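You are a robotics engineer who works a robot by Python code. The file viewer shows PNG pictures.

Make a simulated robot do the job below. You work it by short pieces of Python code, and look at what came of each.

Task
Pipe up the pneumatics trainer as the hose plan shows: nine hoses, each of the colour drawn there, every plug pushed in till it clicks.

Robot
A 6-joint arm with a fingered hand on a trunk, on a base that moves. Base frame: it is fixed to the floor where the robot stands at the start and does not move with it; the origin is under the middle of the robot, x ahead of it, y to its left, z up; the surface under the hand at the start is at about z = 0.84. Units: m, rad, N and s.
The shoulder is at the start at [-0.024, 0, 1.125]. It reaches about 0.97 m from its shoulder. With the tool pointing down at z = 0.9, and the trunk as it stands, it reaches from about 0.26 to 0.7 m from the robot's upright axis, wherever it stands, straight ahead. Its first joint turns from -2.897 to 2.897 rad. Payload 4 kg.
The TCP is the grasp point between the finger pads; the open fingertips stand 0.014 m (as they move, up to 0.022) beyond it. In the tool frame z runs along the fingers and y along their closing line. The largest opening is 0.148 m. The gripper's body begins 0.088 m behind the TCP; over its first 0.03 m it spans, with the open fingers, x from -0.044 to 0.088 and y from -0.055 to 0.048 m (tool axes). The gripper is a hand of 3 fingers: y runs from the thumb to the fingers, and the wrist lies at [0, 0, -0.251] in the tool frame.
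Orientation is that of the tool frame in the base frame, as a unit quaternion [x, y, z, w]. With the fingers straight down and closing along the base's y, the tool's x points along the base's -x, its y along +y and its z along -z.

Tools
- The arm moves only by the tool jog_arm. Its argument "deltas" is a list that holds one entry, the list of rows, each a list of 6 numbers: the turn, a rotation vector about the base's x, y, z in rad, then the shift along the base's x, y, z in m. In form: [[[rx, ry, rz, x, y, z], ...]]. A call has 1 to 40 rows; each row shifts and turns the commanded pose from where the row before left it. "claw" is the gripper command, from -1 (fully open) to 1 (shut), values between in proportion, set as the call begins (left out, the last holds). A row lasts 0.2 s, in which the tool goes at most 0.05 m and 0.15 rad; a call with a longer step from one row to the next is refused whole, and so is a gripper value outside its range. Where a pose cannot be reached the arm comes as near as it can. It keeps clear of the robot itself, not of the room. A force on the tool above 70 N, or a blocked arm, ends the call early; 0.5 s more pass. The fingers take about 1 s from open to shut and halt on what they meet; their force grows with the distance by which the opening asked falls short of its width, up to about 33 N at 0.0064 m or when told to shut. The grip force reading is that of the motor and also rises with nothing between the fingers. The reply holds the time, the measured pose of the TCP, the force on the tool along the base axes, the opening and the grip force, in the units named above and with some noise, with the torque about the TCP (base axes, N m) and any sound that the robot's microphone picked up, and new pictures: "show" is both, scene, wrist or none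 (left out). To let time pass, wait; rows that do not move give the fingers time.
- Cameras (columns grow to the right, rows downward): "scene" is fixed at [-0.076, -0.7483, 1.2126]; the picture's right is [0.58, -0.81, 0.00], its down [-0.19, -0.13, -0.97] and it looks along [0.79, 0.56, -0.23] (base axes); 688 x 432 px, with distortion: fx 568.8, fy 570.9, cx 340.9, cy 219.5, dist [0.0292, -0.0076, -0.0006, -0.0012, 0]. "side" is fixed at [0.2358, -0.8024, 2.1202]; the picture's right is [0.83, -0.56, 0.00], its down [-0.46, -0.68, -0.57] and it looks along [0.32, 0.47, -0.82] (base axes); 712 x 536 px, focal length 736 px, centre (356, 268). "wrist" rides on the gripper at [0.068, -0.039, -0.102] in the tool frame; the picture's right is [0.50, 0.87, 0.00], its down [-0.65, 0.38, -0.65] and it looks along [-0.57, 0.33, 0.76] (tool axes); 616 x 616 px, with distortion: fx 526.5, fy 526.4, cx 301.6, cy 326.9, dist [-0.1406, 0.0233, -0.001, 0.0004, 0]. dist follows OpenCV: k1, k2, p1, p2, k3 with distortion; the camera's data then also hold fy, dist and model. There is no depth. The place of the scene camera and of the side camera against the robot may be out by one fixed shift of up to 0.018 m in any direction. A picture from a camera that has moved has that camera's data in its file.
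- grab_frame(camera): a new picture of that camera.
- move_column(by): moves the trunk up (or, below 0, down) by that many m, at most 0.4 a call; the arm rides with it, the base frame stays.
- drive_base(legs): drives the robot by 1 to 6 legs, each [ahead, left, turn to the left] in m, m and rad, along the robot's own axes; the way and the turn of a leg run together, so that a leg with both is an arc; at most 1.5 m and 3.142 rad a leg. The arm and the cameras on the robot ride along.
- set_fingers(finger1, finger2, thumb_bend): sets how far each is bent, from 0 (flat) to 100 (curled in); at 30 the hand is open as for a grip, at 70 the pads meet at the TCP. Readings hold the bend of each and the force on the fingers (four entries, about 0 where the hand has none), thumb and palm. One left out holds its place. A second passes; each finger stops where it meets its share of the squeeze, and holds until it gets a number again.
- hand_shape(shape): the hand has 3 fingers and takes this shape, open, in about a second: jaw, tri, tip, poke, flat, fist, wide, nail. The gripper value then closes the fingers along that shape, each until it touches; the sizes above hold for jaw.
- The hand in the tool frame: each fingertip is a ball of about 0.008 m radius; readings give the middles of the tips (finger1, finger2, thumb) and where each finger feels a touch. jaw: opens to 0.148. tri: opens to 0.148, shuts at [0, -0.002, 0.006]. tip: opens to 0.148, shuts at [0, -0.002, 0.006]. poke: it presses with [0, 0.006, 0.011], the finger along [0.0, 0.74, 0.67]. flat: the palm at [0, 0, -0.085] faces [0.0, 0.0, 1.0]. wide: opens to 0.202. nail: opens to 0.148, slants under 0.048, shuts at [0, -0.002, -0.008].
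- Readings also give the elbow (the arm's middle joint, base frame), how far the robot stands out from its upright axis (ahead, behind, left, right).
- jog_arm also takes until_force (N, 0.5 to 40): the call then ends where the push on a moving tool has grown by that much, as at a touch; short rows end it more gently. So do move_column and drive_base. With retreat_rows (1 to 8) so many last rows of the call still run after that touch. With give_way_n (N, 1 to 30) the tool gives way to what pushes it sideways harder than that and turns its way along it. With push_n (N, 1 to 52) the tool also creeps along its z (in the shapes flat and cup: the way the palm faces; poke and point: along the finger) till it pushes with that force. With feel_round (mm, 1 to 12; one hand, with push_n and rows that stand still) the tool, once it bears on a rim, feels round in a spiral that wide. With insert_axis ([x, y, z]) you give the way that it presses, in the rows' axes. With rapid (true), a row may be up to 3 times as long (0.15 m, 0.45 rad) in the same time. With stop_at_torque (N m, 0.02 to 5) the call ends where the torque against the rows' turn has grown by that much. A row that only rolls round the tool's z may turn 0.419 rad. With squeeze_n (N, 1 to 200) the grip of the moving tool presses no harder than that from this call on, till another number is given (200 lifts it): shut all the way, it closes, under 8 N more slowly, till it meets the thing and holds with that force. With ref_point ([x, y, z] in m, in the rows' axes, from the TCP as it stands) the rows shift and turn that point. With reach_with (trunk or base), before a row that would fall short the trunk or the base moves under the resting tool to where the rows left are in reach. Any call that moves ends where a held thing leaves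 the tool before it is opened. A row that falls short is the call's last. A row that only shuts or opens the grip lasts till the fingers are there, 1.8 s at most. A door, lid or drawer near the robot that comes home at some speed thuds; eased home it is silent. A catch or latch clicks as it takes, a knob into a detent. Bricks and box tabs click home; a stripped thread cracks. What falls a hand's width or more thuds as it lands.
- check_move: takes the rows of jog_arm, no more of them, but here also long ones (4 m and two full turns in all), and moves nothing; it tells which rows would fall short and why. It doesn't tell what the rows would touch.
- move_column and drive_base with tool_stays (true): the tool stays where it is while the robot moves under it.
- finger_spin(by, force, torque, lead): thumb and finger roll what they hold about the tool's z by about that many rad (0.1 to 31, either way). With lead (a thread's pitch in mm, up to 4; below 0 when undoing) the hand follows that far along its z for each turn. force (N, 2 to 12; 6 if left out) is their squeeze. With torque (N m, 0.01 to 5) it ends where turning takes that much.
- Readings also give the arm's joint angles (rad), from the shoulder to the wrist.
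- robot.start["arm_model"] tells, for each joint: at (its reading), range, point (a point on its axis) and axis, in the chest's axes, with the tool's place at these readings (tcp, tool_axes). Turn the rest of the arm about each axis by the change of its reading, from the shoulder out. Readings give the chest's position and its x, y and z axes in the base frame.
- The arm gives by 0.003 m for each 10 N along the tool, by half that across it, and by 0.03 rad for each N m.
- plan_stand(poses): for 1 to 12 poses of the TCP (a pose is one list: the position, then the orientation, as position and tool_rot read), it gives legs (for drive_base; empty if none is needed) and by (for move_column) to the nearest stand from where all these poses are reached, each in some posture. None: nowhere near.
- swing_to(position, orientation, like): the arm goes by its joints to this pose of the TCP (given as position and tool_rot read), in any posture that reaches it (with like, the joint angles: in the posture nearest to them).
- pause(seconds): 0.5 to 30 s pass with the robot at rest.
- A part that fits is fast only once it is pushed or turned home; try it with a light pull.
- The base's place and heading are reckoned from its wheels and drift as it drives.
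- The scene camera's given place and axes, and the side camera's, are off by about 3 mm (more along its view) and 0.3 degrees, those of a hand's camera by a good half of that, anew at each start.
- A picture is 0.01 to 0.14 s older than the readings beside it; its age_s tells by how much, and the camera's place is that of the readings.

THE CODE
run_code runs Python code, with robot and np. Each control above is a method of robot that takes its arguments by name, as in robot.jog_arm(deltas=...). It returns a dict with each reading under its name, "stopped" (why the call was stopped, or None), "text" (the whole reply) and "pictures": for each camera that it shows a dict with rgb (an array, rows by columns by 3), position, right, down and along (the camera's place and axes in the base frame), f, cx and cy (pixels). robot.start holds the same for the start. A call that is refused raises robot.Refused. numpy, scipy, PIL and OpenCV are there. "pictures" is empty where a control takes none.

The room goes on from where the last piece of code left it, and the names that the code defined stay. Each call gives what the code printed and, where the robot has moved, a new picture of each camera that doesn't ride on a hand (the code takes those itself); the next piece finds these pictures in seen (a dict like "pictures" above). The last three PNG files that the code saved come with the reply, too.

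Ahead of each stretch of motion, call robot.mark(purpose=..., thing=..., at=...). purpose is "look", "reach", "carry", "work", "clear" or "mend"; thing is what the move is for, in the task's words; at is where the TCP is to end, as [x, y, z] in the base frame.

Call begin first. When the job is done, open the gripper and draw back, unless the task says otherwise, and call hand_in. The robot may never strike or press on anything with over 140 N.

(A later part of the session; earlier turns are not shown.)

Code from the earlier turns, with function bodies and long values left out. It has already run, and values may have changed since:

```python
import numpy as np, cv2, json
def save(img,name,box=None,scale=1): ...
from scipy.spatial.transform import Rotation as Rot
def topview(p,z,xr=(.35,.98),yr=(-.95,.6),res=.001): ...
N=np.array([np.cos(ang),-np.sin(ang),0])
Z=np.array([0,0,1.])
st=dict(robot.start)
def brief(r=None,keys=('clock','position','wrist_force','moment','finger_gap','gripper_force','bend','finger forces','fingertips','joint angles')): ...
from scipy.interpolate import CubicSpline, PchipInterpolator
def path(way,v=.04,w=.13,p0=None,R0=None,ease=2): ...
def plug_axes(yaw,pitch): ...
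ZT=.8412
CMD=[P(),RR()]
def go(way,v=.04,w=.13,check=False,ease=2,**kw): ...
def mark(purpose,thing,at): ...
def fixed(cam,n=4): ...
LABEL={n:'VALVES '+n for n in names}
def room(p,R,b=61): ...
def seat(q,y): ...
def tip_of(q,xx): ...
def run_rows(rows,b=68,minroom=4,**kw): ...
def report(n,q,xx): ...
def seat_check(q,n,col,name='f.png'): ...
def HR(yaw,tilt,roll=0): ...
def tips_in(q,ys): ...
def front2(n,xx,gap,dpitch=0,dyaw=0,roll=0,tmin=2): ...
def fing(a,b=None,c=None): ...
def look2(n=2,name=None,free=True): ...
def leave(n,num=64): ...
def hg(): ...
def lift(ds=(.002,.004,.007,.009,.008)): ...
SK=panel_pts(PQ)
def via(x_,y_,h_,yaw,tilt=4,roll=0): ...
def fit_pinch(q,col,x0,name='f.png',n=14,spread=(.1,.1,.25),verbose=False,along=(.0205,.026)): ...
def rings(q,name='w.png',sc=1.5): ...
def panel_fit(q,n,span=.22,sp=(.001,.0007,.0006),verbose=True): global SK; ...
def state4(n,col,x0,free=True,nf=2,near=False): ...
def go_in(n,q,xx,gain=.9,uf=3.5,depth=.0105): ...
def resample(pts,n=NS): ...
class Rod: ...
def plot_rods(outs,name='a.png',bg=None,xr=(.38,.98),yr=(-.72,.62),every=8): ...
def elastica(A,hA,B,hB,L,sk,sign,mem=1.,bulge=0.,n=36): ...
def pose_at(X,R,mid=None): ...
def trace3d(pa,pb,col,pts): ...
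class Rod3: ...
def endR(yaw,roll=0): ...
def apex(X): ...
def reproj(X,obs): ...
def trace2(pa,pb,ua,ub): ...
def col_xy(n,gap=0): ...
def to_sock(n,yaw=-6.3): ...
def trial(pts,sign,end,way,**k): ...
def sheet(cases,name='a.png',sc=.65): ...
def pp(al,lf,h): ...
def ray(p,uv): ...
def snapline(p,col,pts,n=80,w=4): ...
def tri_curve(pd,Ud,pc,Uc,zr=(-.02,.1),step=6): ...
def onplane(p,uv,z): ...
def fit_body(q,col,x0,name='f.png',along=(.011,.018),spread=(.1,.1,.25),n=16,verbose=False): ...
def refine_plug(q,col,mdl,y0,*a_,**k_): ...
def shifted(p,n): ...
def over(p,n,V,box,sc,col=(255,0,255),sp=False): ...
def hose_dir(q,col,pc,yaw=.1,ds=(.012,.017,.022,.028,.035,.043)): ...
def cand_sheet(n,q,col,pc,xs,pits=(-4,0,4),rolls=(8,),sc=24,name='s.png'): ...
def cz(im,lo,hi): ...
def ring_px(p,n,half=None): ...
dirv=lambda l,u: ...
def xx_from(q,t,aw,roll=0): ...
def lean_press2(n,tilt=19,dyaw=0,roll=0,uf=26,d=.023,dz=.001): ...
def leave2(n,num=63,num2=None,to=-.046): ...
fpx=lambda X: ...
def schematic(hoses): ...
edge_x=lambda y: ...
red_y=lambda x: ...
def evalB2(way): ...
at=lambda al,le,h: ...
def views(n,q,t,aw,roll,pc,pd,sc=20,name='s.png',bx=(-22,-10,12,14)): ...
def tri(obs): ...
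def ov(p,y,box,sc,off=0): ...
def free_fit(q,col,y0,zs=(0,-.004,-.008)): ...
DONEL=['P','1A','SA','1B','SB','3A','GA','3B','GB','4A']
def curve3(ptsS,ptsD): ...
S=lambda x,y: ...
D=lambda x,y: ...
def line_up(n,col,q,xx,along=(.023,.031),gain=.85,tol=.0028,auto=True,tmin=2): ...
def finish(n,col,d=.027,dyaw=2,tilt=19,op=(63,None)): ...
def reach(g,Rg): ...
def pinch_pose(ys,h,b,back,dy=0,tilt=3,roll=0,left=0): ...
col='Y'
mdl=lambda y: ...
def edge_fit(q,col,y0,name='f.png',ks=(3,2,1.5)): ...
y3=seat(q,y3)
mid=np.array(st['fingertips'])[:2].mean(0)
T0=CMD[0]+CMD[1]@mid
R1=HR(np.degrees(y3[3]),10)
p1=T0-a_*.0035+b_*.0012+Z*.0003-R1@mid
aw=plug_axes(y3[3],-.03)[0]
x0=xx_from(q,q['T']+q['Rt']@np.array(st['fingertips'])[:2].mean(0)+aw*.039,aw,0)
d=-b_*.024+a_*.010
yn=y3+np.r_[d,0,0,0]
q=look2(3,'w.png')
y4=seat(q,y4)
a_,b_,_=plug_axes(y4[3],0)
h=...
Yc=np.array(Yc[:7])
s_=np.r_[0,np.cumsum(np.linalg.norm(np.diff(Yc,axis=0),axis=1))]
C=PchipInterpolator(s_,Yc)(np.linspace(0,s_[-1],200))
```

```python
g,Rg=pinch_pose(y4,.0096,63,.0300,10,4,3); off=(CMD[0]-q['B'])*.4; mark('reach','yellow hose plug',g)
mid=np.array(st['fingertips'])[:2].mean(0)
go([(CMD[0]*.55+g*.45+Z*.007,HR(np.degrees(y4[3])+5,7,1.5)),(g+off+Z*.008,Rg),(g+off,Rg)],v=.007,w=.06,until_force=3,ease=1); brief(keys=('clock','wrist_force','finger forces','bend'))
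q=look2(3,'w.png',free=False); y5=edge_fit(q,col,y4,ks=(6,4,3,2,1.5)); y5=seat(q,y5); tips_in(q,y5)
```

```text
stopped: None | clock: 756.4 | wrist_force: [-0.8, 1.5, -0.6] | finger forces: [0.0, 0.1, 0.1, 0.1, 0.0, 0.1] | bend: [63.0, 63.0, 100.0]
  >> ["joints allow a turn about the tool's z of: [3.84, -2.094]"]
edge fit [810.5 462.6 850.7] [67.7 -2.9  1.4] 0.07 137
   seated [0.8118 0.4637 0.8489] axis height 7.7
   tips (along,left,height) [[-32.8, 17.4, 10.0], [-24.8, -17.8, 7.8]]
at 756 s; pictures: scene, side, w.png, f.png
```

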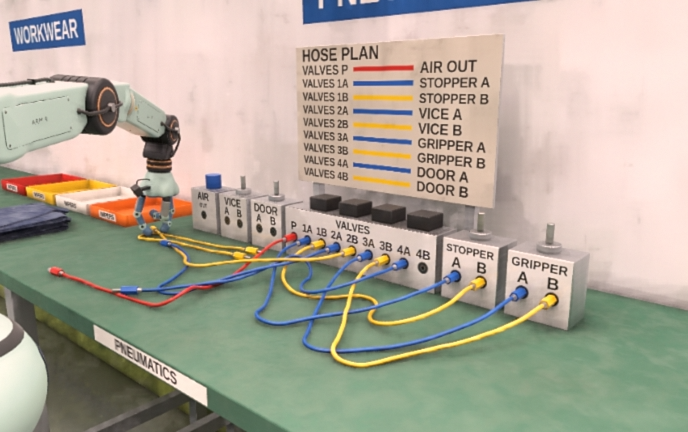

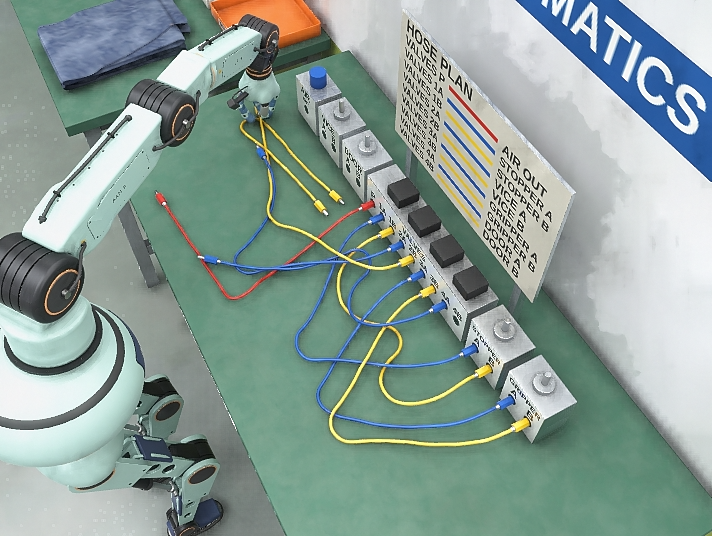

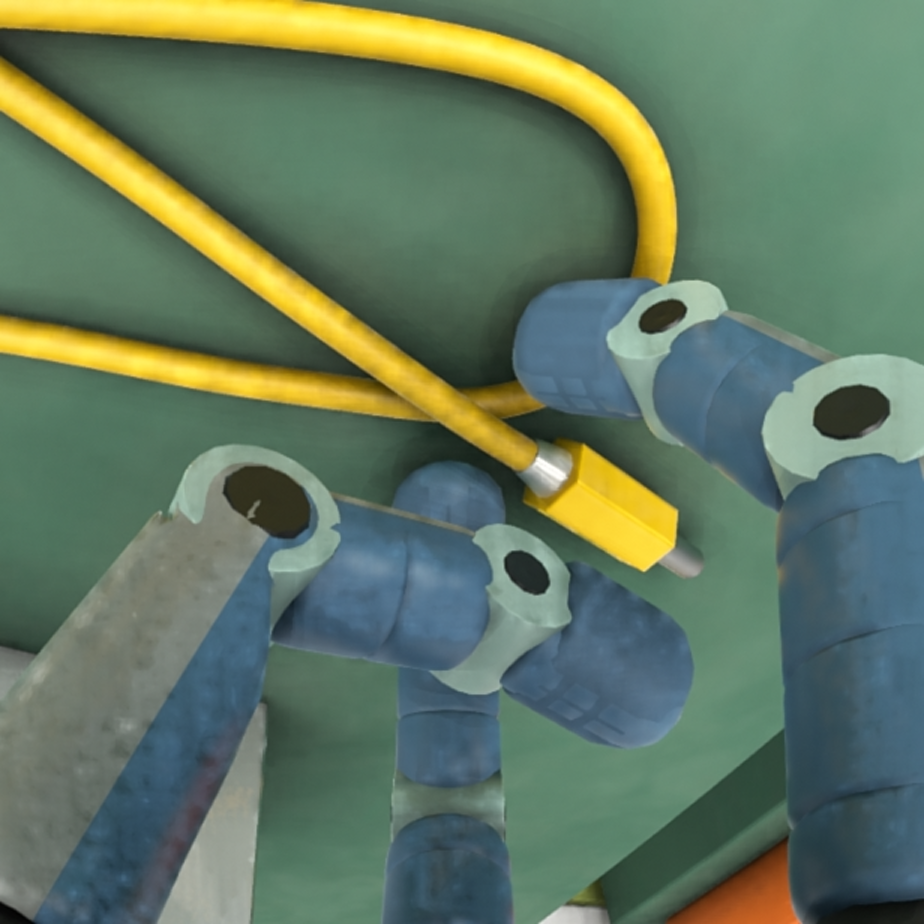

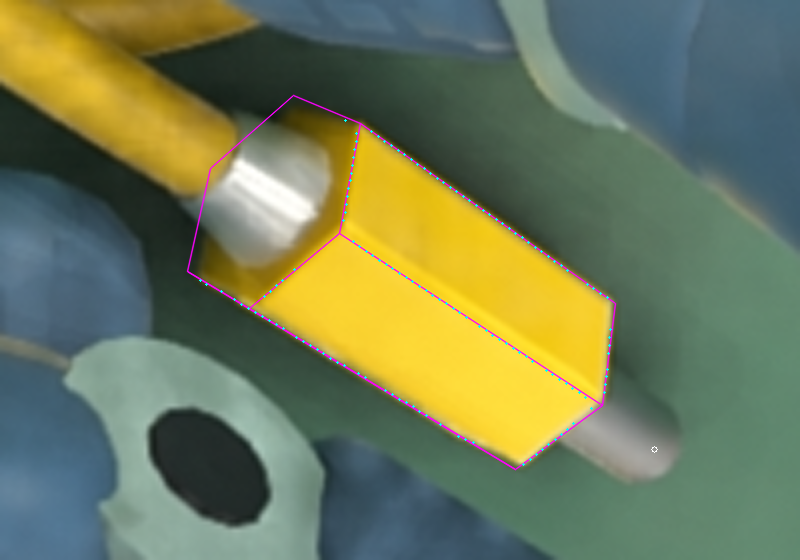

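```python
fing(72); print(st['fingertips'],hg(),st['finger forces'],st['wrist_force'])
mark('carry','yellow plug to VICE B',SK['VB']-N*.06)
lift((.001,.002,.004,.007,.009,.008))
q=look2(2,'w.png'); aw=plug_axes(y5[3]+.1,-.06)[0]; x0=xx_from(q,q['T']+q['Rt']@np.array(st['fingertips'])[:2].mean(0)+aw*.063,aw,0)
xx=fit_pinch(q,col,x0,along=(.028,.038))
```

```text
[[0.0098, 0.0032, 0.0065], [-0.0095, 0.0032, 0.0052], [0.0002, 0.0279, -0.039]] 9.7 [0.0, 0.0, 0.0, 0.0, 0.0, 0.1] [1.1, 0.9, -0.5]
stopped: None | clock: 759.0 | position: [0.7987, 0.4267, 0.8874] | wrist_force: [0.1, -0.6, -0.7] | bend: [69.0, 70.0, 100.0] | finger forces: [0.0, 0.0, 0.1, 0.0, 0.1, 0.0] | fingertips: [[0.0098, 0.0032, 0.0065], [-0.0095, 0.0032, 0.0052], [0.0002, 0.0279, -0.039]]
  >> ["joints allow a turn about the tool's z of: [3.84, -2.094]"]
half gap 9.7
   pinch fit: along,left,up [32.6 -0.3 -1.5] yaw,pitch,roll [  5.3  -0.  -12.1] fit 0.05 103 cost 1076 sd [0.3 0.4 0.5 0.3 0.4 0.3]
at 759 s; pictures: scene, side, w.png, f.png
```

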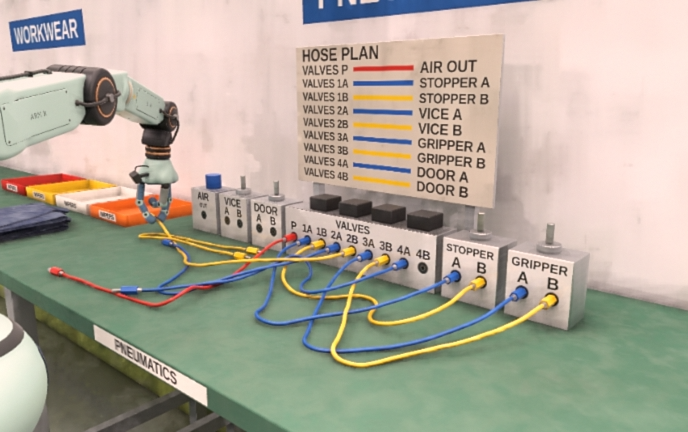

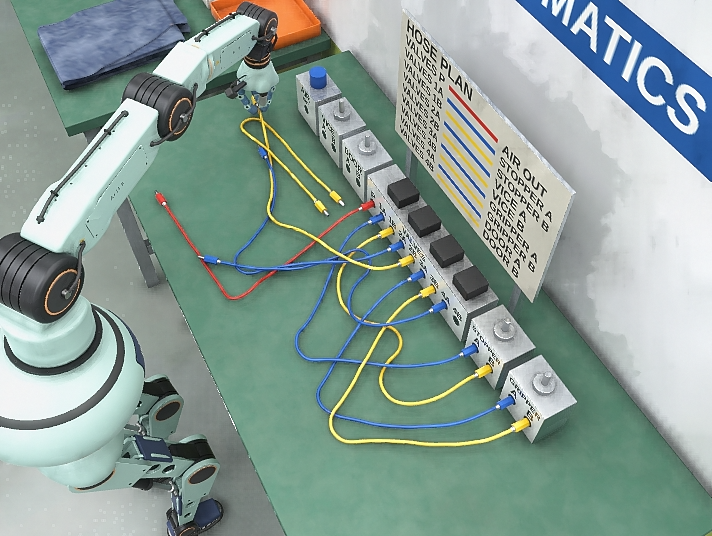

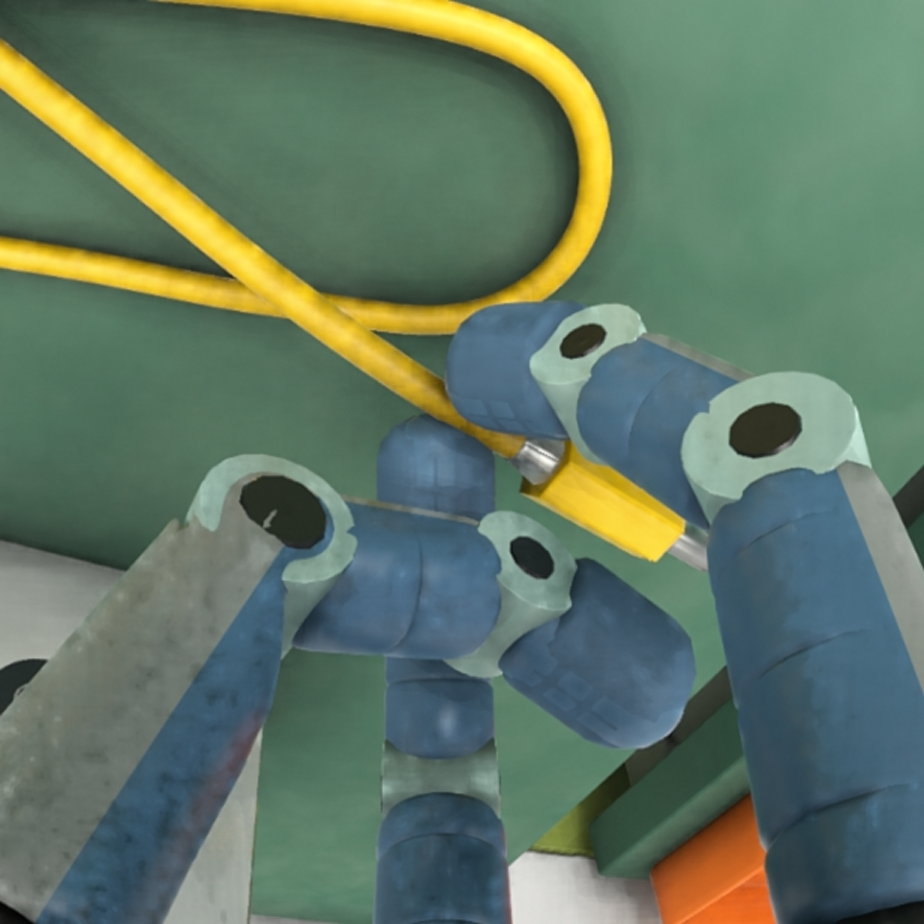

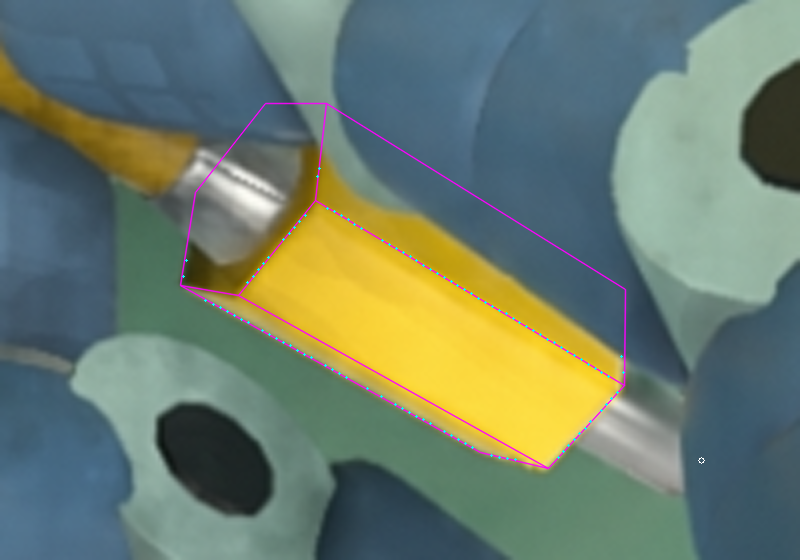

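```python
n=CUR='VB'; pe,Re=front2(n,xx,.016,tmin=3); mark('carry','yellow plug to '+LABEL[n],pe)
way=[via(.80,.395,.054,55,3,1),via(.795,.32,.056,18,3),via(.785,.25,.052,-3,3),(pe,Re)]
r=run_rows(path(way,.018,.08,p0=CMD[0],R0=CMD[1]),b=69)
q=look2(2,'w.png'); panel_fit(q,n); x1=fit_pinch(q,col,xx,along=(.028,.036))
if x1 is not None: report(n,q,x1)
```

```text
22 rows, least room 48.8 every row is in reach
stopped: None | clock: 763.9 | wrist_force: [0.1, 0.8, 0.1] | bend: [69.0, 69.0, 100.0] | finger forces: [0.1, 0.0, 0.0, 0.0, 0.0, 0.0] | fingertips: [[0.0098, 0.0032, 0.0065], [-0.0085, 0.0018, 0.006], [0.0003, 0.0273, -0.0389]] | joint angles: [-0.302, 0.813, 0.0, 1.272, -0.073, 0.876, 0.463]
  >> ["joints allow a turn about the tool's z of: [2.443, -3.491]"]
   ring arcs {'VA': 29, 'DA': 24, 'P': 10} shift [-3.1  0.   0.5]
   pinch fit: along,left,up [32.8  0.3  0.3] yaw,pitch,roll [-3.7 -6.6  9.1] fit 0.11 89 cost 1443 sd [0.4 0.4 0.5 0.4 0.6 0.6]
tip rel VB [-15.2  13.8   7.5] meets face at [14.8 10.2] dir left,up deg [3.7 9.8] room 48.1
   grip along,below 32.8 0.4
at 764 s; pictures: scene, side, w.png, f.png
```

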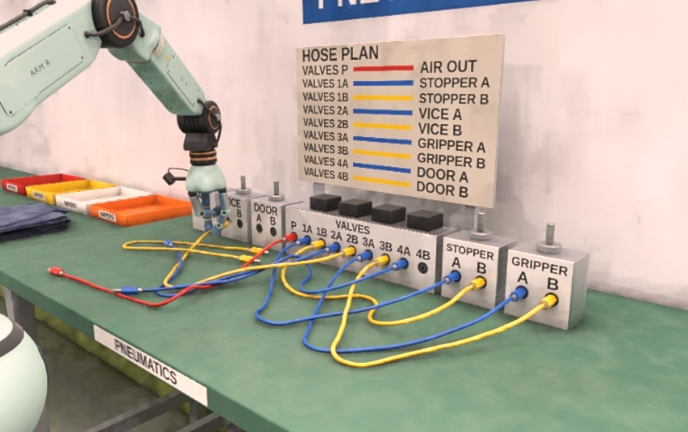

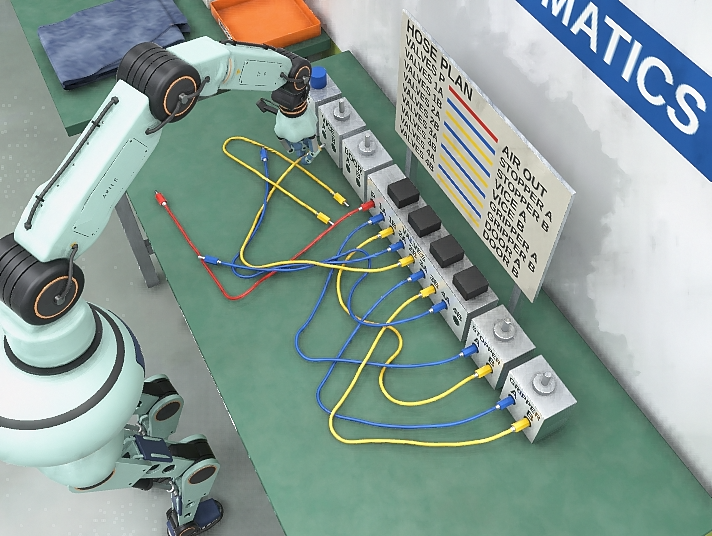

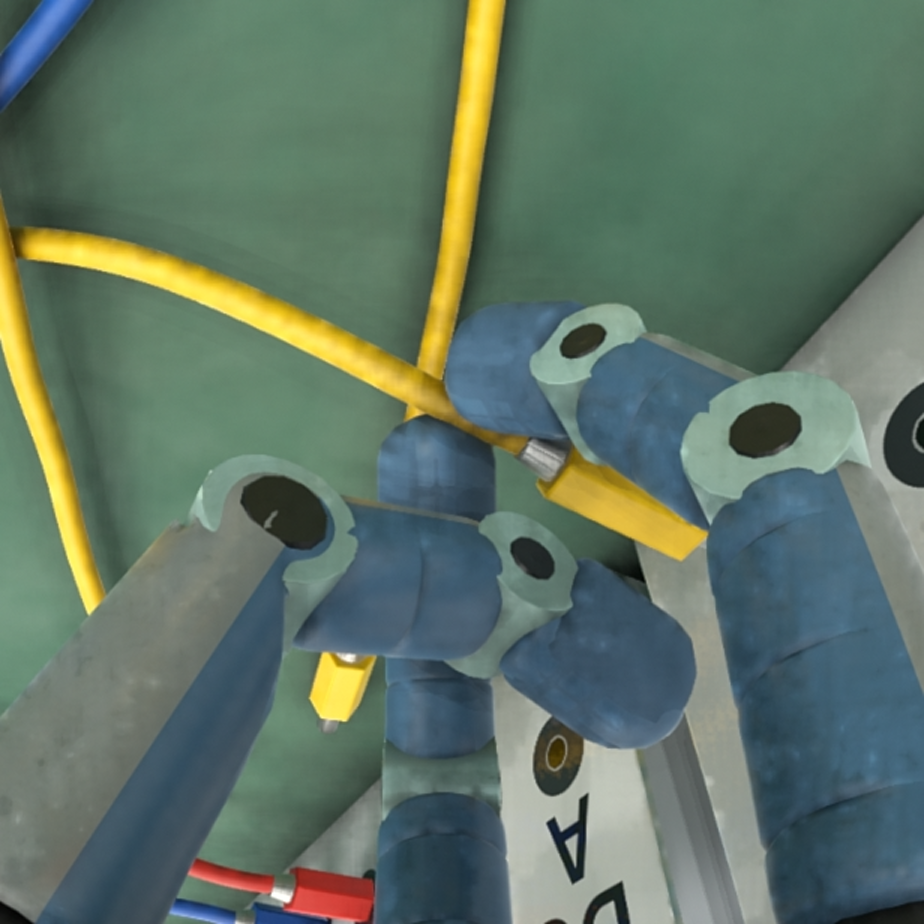

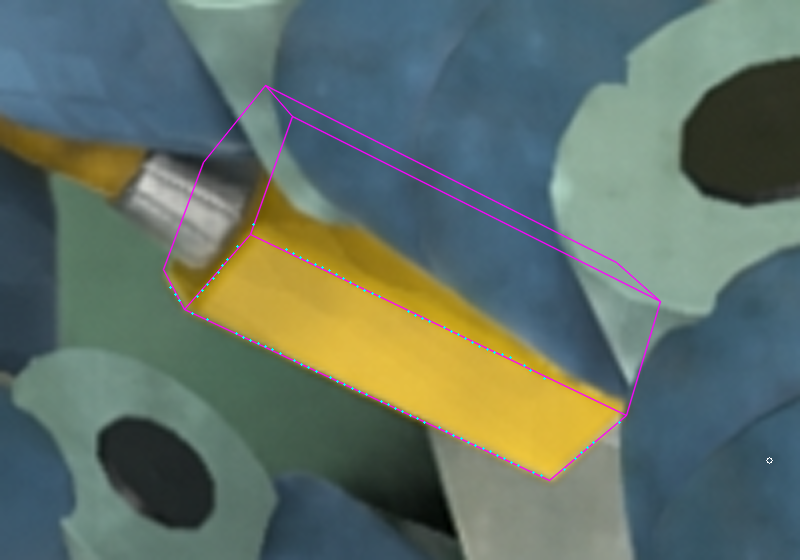

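```python
q,xx,dep=line_up(n,col,q,x1,along=(.029,.036),tmin=-3,auto=False)
pc=fixed('scene',8); pd=fixed('side'); t,aw=tip_of(q,xx)
try: V=views(n,q,t,aw,xx[5],pc,pd)
except Exception as e: print(e)
```

```text
room (np.float64(33.8), 24)
   ring arcs {'DA': 11} shift [-2.8  0.3 -0.1]
   pinch fit: along,left,up [33.2 -0.5 -0.9] yaw,pitch,roll [-4.  -8.   5.8] fit 0.08 96 cost 1423 sd [0.2 0.2 0.3 0.3 0.4 0.5]
tip rel VB [-4.2 -0.1  1. ] meets face at [0.  1.4] dir left,up deg [1.2 4.9] room 33.1
   grip along,below 33.2 1.0
   px per mm: Z [-0.4 -8.1] L [-5.3 -1.3] N [ 6.6 -1.5] tip ball at (np.int64(409), np.int64(217))
   px per mm: Z [-0.2 -6.2] L [-3.9 -5.6] N [ 7.8 -2.9] tip ball at (np.int64(411), np.int64(238))
at 765 s; pictures: scene, side, w.png, s.png, f.png
```

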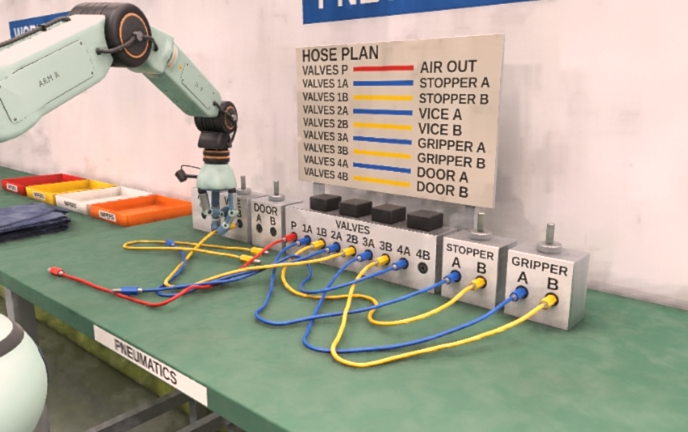

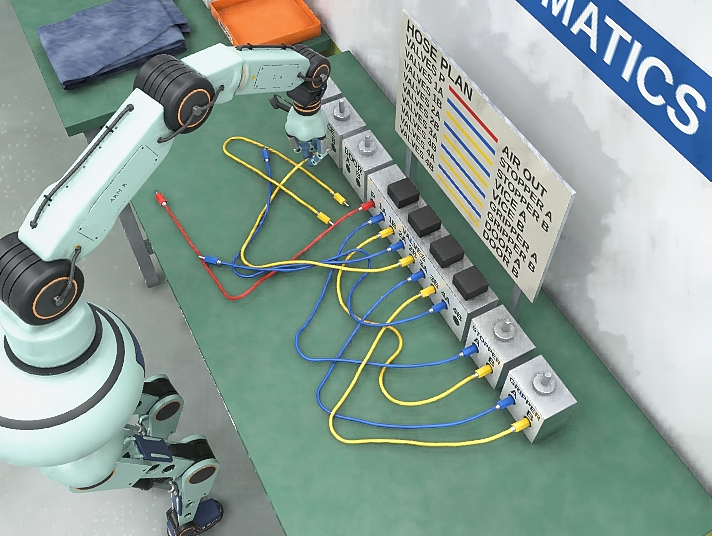

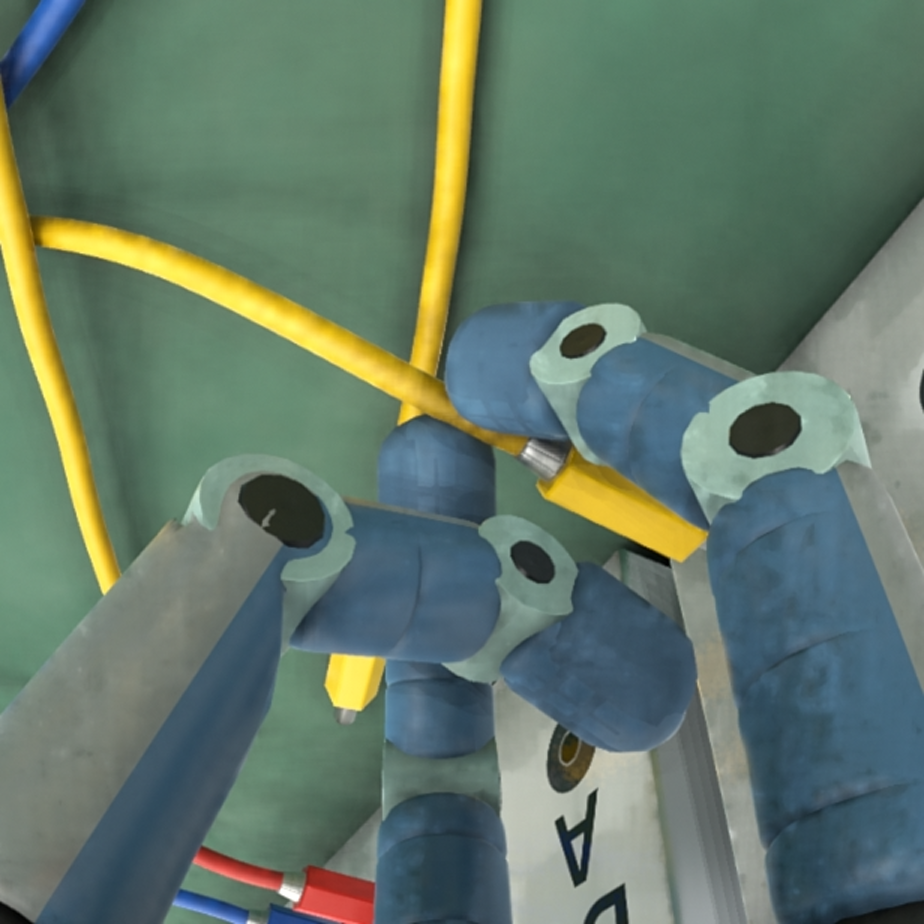

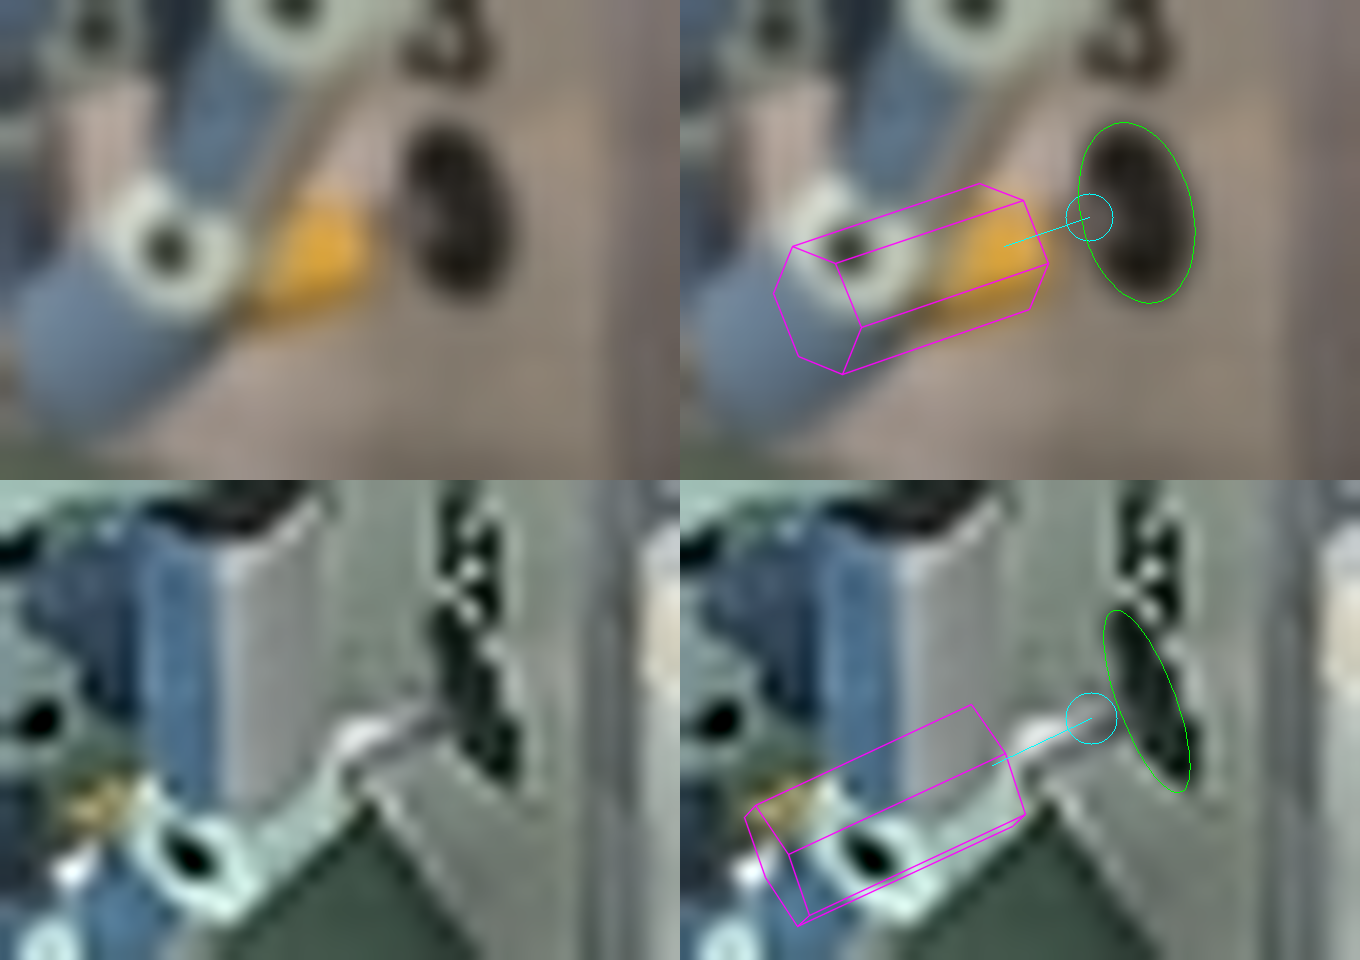

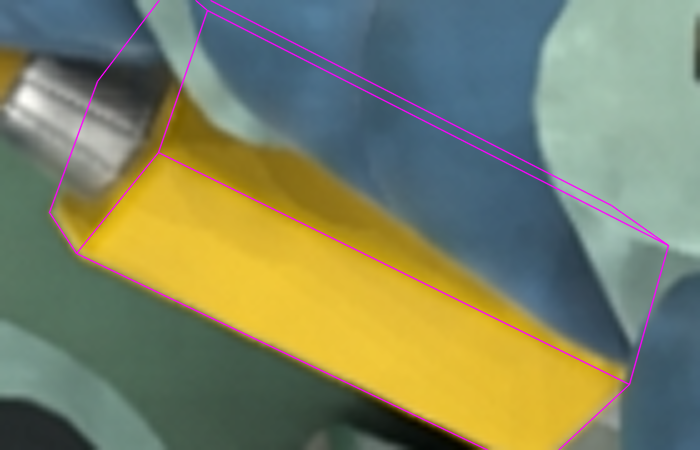

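```python
dep=go_in(n,q,xx,uf=3,depth=.0115)
q=look2(2,'w.png',free=False); x1=fit_pinch(q,col,xx,along=(.028,.036),n=5,spread=(.05,.05,.1)); report(n,q,x1)
```

```text
stopped: stopped in row 7: the force on the tool changed by as much as was asked; the commanded pose now lies on the row's line, as far along as the tool got | clock: 767.1 | wrist_force: [-1.0, -0.2, -0.2] | bend: [70.0, 70.0, 100.0] | finger forces: [0.0, 0.0, 0.0, 0.0, 0.0, 0.1] | fingertips: [[0.0094, 0.002, 0.005], [-0.0087, 0.0026, 0.0044], [-0.0001, 0.0278, -0.0406]]
  >> ["joints allow a turn about the tool's z of: [2.443, -3.316]", "stopped in row 7: the force on the tool changed by as much as was asked; the commanded pose now lies on the row's line, as far along as the tool got"]
   tips rel [-57.8  -2.2  -2.8] thumb [-30.1  -4.2  41.1] F(N,L,Z) [-1.  -0.3 -0.2]
   depth by travel 4.4
   pinch fit: along,left,up [31.4 -0.  -1.5] yaw,pitch,roll [-3.6 -8.1  5.3] fit 0.05 99 cost 1482 sd [0.2 0.2 0.3 0.3 0.4 0.5]
tip rel VB [3.8 0.3 1.2] meets face at [0.3 0.9] dir left,up deg [0.8 5.1] room 23.4
   grip along,below 31.4 1.5
at 767 s; pictures: scene, side, w.png, f.png
```

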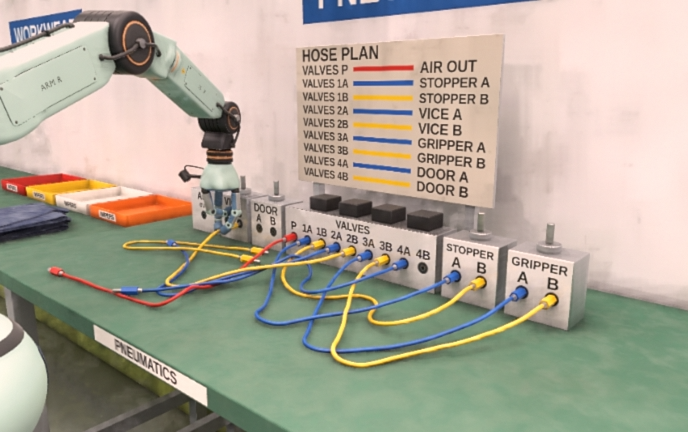

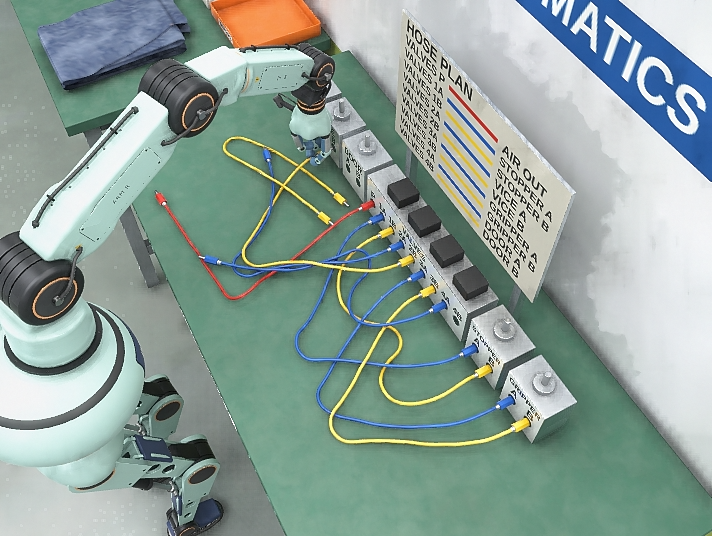

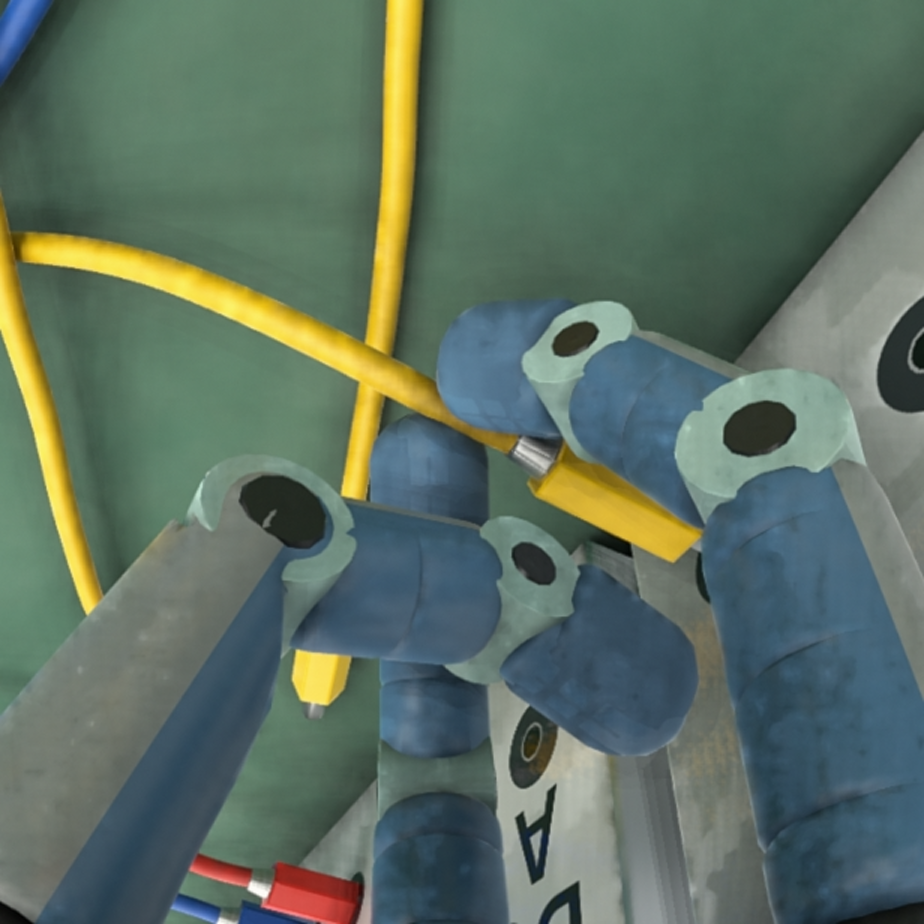

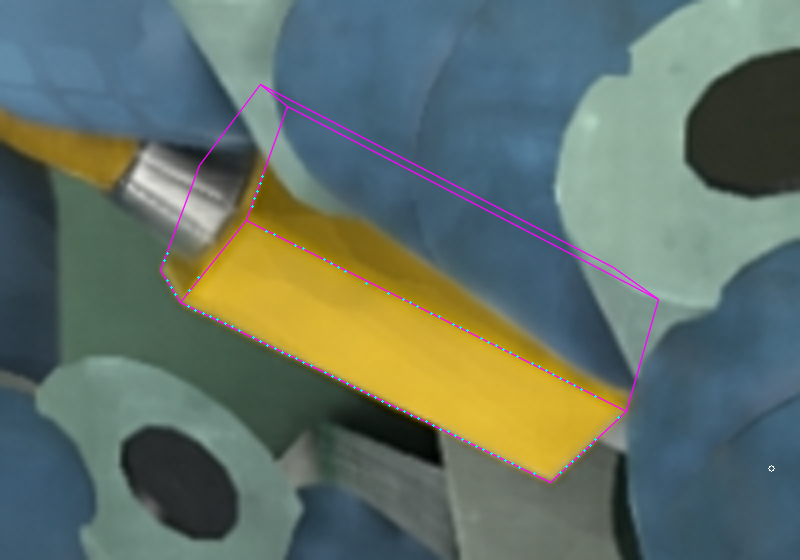

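```python
xx=x1; pc=fixed('scene',10); pd=fixed('side',6); t,aw=tip_of(q,xx); V=views(n,q,t,aw,xx[5],pc,pd)
```

```text
px per mm: Z [-0.4 -8.1] L [-5.3 -1.3] N [ 6.6 -1.5] tip ball at (np.int64(460), np.int64(203))
   px per mm: Z [-0.2 -6.2] L [-3.9 -5.6] N [ 7.7 -2.9] tip ball at (np.int64(471), np.int64(211))
at 767 s; pictures: s.png, f.png
```

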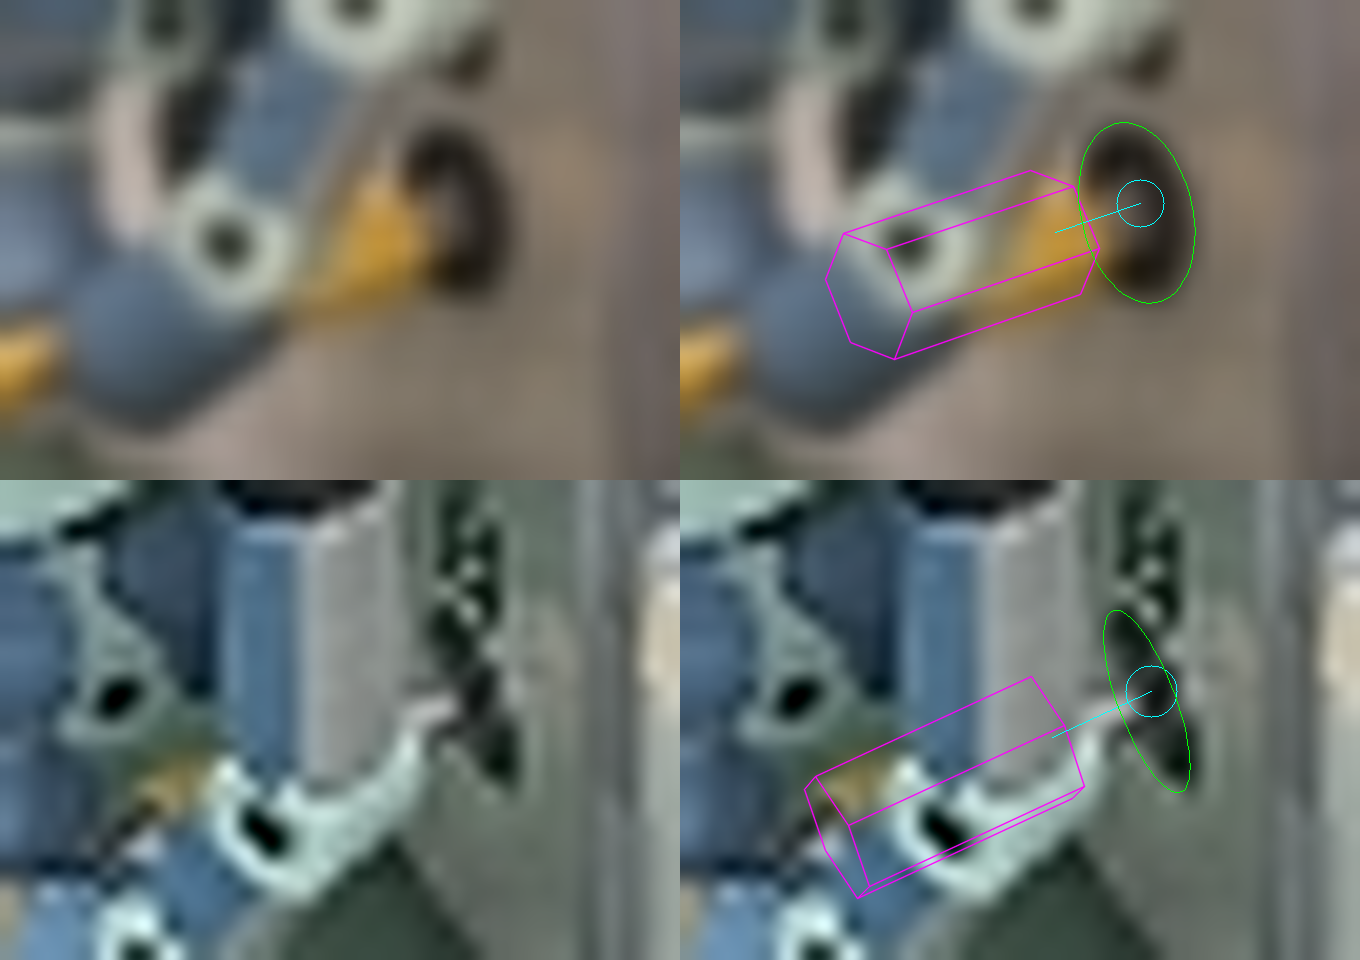

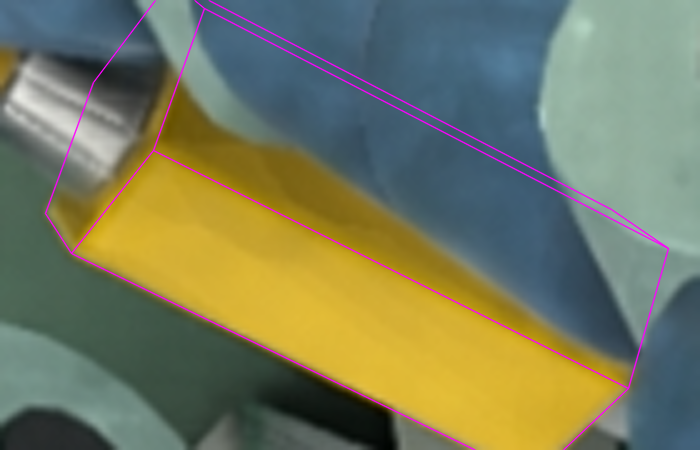

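```python
def finish(n,col,d=.027,dyaw=2,tilt=19,op=(63,None),dz=.0005):
    sn=lean_press2(n,tilt=tilt,dyaw=dyaw,d=d,dz=dz); print('snap',sn)
    if not sn: return False,look2(2,'w.png',free=False)
    leave2(n,*op); q=look2(2,'w.png')
    try: seat_check(q,n,col)
    except Exception as e: print(e)
    DONEL.append(n); return True,q
ok,q=finish(n,col,d=.0315,dyaw=-1,dz=.003)
pc=fixed('scene',8); pd=fixed('side',6)
save(topview(pd,ZT+.006,xr=(.42,.95),yr=(-.35,.6),res=.0007),'t.png')
save(cv2.resize(pc['rgb'][205:320,40:340],None,fx=4.8,fy=4.8,interpolation=cv2.INTER_CUBIC),'s.png')
```

```text
room at end (np.float64(24.5), 24)
stopped: None | clock: 771.2 | wrist_force: [-20.4, -1.3, -1.4] | bend: [73.0, 72.0, 100.0] | finger forces: [0.0, 7.2, 0.1, 0.0, 0.0, 0.0] | fingertips: [[0.0088, -0.0087, 0.001], [-0.0069, -0.0037, 0.0028], [0.0001, 0.0293, -0.0391]]
  >> ['touch: [-, [-0.0027, -0.0012, 0.005], -]', "joints allow a turn about the tool's z of: [2.269, -3.665]"]
   tips rel [-41.6  -2.6   0.5] thumb [-21.   -3.4  50.7] F(N,L,Z) [-20.1  -3.5  -1.4]
snap False
at 771 s; pictures: scene, side, w.png, t.png, s.png
```

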